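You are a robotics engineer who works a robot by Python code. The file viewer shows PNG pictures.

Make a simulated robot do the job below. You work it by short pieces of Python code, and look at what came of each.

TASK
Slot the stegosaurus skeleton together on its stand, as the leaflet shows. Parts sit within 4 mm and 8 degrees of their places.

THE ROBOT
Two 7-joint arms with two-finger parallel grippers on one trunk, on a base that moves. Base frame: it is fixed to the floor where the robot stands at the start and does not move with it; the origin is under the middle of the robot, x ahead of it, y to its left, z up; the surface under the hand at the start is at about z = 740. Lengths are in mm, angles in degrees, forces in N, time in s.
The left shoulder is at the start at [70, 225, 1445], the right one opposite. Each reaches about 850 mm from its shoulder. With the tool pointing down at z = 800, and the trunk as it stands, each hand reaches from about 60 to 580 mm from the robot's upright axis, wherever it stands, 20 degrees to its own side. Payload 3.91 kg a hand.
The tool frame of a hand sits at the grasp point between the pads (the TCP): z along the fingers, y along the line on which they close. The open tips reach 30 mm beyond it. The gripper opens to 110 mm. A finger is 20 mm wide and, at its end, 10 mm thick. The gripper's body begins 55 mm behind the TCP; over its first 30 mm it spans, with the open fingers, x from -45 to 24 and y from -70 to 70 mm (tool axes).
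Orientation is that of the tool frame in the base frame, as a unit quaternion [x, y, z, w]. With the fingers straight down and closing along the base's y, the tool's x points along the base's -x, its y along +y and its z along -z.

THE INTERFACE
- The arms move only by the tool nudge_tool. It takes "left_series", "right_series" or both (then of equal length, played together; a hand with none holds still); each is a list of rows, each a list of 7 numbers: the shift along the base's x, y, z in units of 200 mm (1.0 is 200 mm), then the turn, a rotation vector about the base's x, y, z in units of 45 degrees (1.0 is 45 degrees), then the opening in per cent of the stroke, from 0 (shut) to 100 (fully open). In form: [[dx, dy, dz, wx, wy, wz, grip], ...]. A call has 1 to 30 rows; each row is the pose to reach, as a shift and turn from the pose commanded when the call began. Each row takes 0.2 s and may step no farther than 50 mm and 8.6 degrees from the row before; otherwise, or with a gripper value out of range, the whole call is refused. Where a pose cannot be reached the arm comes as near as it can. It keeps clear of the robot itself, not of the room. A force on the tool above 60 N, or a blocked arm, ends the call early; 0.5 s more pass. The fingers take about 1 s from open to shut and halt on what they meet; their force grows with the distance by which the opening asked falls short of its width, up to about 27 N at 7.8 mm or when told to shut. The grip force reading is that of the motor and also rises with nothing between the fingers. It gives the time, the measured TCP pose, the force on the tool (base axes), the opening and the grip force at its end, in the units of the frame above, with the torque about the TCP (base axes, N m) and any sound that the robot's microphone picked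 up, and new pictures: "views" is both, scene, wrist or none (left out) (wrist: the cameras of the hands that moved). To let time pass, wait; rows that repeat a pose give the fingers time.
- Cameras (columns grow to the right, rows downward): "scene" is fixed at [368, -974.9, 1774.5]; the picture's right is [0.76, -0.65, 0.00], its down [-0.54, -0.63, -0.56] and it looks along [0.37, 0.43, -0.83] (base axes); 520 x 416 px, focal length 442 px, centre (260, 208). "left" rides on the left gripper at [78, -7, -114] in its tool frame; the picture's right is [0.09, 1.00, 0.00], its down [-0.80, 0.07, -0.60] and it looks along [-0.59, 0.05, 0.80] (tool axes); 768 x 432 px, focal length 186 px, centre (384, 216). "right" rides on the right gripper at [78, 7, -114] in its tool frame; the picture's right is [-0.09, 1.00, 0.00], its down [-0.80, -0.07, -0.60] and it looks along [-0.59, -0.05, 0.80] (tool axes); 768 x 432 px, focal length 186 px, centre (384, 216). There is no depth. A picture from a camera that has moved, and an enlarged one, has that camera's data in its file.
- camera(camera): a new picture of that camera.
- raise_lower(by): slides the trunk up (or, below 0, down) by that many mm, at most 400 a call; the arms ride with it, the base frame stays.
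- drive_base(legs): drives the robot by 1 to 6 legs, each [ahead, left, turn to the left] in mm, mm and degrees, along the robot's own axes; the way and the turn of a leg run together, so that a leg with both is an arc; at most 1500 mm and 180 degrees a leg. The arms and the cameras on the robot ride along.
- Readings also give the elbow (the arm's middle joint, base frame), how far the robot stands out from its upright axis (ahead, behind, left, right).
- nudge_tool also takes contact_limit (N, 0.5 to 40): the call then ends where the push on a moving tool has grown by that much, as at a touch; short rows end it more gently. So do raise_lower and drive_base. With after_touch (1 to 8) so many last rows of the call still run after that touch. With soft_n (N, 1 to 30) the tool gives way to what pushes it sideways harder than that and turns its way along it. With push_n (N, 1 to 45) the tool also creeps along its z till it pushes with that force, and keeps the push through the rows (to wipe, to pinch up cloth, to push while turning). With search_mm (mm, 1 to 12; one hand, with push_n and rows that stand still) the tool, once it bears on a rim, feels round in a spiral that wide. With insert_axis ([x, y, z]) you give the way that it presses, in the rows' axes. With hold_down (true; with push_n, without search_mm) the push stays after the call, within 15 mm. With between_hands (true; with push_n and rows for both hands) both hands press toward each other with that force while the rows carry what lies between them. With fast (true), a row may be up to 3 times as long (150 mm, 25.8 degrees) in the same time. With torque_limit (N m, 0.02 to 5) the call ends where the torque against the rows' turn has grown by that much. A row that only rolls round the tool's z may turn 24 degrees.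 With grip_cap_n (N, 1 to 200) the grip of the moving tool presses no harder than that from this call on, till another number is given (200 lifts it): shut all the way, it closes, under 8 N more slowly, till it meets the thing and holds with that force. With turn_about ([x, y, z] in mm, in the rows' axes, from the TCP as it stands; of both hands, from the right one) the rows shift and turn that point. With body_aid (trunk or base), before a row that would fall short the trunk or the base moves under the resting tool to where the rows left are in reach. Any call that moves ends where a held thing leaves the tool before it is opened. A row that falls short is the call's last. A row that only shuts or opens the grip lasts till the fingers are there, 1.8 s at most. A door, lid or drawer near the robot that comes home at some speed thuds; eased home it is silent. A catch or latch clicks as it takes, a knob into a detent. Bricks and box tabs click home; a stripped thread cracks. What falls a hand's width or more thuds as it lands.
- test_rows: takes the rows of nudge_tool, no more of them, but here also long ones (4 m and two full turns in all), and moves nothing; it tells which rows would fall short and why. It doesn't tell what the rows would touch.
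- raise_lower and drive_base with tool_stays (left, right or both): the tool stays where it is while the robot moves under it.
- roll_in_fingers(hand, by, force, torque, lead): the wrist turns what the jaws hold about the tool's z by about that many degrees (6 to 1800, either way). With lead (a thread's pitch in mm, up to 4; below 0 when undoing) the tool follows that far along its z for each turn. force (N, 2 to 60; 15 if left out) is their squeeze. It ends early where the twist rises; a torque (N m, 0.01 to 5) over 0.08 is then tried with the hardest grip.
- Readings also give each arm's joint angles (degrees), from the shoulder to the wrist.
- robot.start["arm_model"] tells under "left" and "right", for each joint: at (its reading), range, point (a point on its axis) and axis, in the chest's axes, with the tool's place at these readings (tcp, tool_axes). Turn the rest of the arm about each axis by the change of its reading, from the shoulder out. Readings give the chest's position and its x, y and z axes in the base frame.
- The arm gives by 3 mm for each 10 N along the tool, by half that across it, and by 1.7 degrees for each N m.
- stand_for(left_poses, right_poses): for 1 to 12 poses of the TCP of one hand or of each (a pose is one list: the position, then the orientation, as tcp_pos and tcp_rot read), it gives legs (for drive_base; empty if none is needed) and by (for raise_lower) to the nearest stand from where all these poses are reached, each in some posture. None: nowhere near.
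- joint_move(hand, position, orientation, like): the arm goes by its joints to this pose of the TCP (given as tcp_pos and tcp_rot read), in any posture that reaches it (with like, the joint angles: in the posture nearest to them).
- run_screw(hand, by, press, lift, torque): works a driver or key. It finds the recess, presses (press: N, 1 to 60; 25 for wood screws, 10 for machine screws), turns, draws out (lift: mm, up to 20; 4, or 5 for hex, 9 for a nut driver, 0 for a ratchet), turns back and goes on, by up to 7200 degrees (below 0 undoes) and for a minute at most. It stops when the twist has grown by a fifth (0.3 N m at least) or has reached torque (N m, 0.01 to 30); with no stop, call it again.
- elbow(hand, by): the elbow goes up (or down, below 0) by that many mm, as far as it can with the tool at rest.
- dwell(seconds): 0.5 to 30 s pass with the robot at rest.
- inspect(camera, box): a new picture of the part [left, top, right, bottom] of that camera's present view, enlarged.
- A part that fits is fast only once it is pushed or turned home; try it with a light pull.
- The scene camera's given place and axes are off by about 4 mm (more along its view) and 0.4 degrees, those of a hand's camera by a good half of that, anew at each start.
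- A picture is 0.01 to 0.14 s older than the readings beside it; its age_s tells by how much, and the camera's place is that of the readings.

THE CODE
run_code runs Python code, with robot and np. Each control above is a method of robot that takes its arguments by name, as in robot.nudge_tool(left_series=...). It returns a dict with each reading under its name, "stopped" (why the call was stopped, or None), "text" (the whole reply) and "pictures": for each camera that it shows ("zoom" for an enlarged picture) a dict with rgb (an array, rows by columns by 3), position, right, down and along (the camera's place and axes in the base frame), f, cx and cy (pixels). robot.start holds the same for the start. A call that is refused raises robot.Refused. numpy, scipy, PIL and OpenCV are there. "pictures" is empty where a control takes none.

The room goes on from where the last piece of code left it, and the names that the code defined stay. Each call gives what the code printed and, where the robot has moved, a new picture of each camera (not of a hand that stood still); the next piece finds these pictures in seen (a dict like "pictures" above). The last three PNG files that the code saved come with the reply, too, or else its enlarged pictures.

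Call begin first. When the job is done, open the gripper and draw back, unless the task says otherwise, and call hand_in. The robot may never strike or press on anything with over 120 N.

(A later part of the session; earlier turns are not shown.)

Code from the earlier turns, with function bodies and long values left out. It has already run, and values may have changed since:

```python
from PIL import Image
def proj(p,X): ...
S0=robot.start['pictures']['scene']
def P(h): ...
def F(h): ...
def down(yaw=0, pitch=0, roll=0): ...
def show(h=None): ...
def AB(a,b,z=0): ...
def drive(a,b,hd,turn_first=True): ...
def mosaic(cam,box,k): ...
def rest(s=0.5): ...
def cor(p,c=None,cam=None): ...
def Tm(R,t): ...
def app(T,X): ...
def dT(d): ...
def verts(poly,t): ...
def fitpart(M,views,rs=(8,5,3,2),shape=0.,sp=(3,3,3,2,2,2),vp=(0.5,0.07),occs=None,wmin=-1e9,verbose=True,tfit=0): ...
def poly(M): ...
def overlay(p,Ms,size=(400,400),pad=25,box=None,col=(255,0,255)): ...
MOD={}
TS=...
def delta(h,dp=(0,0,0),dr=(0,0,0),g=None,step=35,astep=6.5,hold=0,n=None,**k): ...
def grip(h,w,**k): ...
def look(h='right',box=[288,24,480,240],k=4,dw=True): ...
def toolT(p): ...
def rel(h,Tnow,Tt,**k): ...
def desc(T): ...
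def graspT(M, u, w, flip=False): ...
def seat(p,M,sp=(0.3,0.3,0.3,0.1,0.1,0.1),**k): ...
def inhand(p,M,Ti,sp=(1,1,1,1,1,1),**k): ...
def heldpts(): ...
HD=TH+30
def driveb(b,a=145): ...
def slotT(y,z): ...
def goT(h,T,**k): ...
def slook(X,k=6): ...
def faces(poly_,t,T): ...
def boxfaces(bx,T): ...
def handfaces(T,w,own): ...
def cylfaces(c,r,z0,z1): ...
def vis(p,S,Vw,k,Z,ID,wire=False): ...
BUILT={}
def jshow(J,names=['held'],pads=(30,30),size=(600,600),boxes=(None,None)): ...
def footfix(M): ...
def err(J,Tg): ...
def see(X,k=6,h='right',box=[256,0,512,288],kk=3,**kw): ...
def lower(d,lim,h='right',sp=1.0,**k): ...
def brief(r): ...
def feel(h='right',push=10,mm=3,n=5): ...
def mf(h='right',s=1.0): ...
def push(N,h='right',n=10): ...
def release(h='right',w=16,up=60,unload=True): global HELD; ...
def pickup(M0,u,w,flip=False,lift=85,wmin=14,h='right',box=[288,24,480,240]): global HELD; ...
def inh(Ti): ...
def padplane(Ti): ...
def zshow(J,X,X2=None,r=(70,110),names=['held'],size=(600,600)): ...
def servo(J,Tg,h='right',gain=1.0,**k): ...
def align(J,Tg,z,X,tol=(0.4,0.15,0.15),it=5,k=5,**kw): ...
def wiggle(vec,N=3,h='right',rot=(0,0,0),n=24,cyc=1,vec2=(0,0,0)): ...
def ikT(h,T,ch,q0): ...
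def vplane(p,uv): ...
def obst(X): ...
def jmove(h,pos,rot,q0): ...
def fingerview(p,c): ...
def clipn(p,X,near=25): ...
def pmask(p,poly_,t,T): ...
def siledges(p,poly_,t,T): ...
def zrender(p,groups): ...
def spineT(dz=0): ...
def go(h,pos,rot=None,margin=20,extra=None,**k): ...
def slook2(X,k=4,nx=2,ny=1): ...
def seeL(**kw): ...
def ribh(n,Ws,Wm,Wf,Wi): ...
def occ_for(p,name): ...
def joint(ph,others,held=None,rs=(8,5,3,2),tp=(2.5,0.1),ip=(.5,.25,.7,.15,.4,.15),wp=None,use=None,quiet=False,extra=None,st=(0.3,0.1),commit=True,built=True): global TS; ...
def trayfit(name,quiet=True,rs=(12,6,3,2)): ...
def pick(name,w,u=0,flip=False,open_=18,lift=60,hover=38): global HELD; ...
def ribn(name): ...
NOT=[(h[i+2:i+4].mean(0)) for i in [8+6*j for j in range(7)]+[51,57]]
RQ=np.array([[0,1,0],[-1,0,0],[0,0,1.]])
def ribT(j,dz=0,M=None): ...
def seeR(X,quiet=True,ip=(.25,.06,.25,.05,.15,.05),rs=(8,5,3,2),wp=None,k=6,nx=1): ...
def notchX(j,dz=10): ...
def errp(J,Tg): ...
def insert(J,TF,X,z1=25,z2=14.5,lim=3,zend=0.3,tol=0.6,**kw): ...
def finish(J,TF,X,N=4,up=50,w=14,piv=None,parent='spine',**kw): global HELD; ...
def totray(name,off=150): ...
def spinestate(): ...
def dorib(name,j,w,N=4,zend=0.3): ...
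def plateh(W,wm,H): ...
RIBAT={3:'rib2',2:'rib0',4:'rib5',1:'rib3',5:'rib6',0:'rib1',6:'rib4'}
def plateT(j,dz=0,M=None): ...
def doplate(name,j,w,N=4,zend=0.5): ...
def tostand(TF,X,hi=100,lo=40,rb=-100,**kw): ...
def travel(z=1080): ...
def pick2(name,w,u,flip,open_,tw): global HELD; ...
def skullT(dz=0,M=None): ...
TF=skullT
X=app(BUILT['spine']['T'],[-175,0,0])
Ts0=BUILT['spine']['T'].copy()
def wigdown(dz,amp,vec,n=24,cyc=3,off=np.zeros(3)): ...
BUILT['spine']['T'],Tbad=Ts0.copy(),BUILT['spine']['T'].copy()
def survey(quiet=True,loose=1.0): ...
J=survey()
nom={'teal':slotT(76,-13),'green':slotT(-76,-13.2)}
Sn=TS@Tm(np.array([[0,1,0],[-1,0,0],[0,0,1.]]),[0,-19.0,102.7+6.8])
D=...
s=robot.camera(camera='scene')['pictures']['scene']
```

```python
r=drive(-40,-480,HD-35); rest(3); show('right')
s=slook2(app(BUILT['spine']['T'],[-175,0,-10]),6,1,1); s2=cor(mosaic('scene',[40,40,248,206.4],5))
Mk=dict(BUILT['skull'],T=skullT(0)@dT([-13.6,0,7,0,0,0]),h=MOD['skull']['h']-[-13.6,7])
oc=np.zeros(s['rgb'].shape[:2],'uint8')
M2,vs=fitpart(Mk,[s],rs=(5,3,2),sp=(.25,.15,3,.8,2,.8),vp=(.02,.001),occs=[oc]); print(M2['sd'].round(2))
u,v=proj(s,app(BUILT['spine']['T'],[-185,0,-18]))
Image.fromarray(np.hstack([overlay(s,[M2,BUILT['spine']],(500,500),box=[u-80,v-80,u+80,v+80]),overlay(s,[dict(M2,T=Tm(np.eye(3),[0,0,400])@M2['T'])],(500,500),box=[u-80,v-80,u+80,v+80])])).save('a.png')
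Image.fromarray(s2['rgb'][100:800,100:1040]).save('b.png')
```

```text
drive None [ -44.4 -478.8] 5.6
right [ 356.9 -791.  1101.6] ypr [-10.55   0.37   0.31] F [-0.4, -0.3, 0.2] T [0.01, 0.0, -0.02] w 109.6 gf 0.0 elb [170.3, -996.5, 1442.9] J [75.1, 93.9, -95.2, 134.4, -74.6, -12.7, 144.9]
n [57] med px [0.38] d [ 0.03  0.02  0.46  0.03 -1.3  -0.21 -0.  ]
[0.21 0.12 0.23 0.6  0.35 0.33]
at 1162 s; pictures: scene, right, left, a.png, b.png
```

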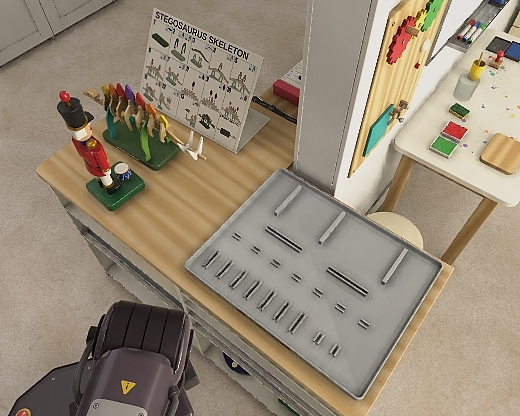

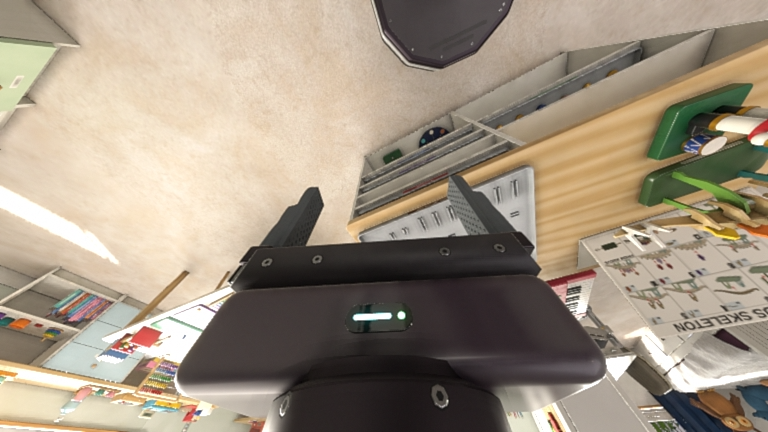

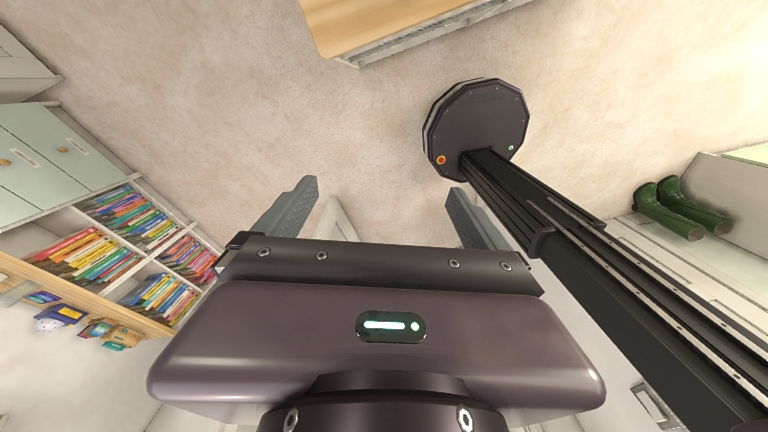

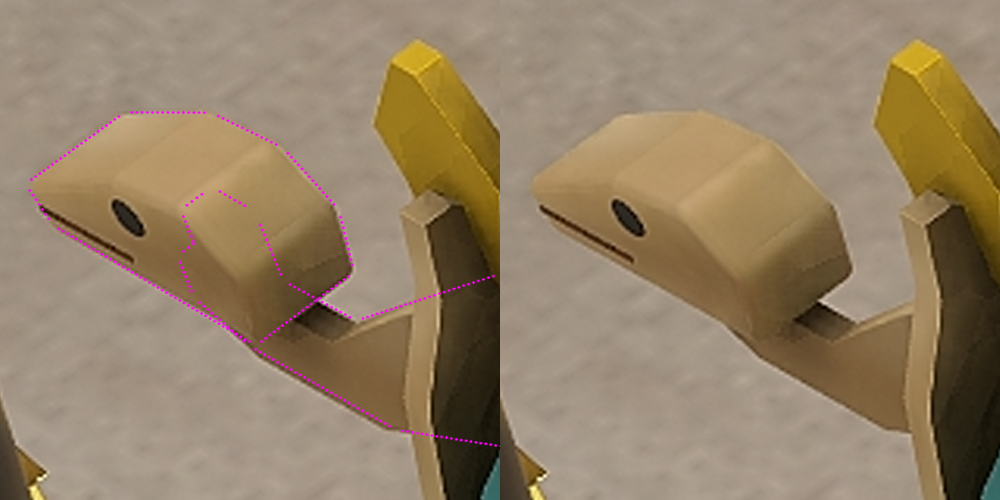

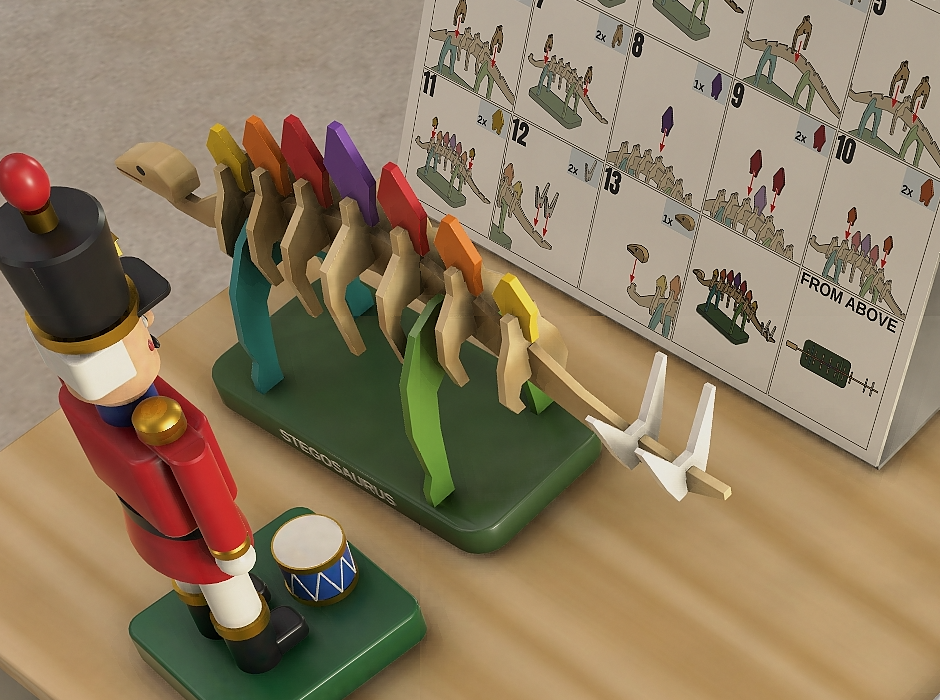

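Request:
hand_in()

```text
Handed in.
```

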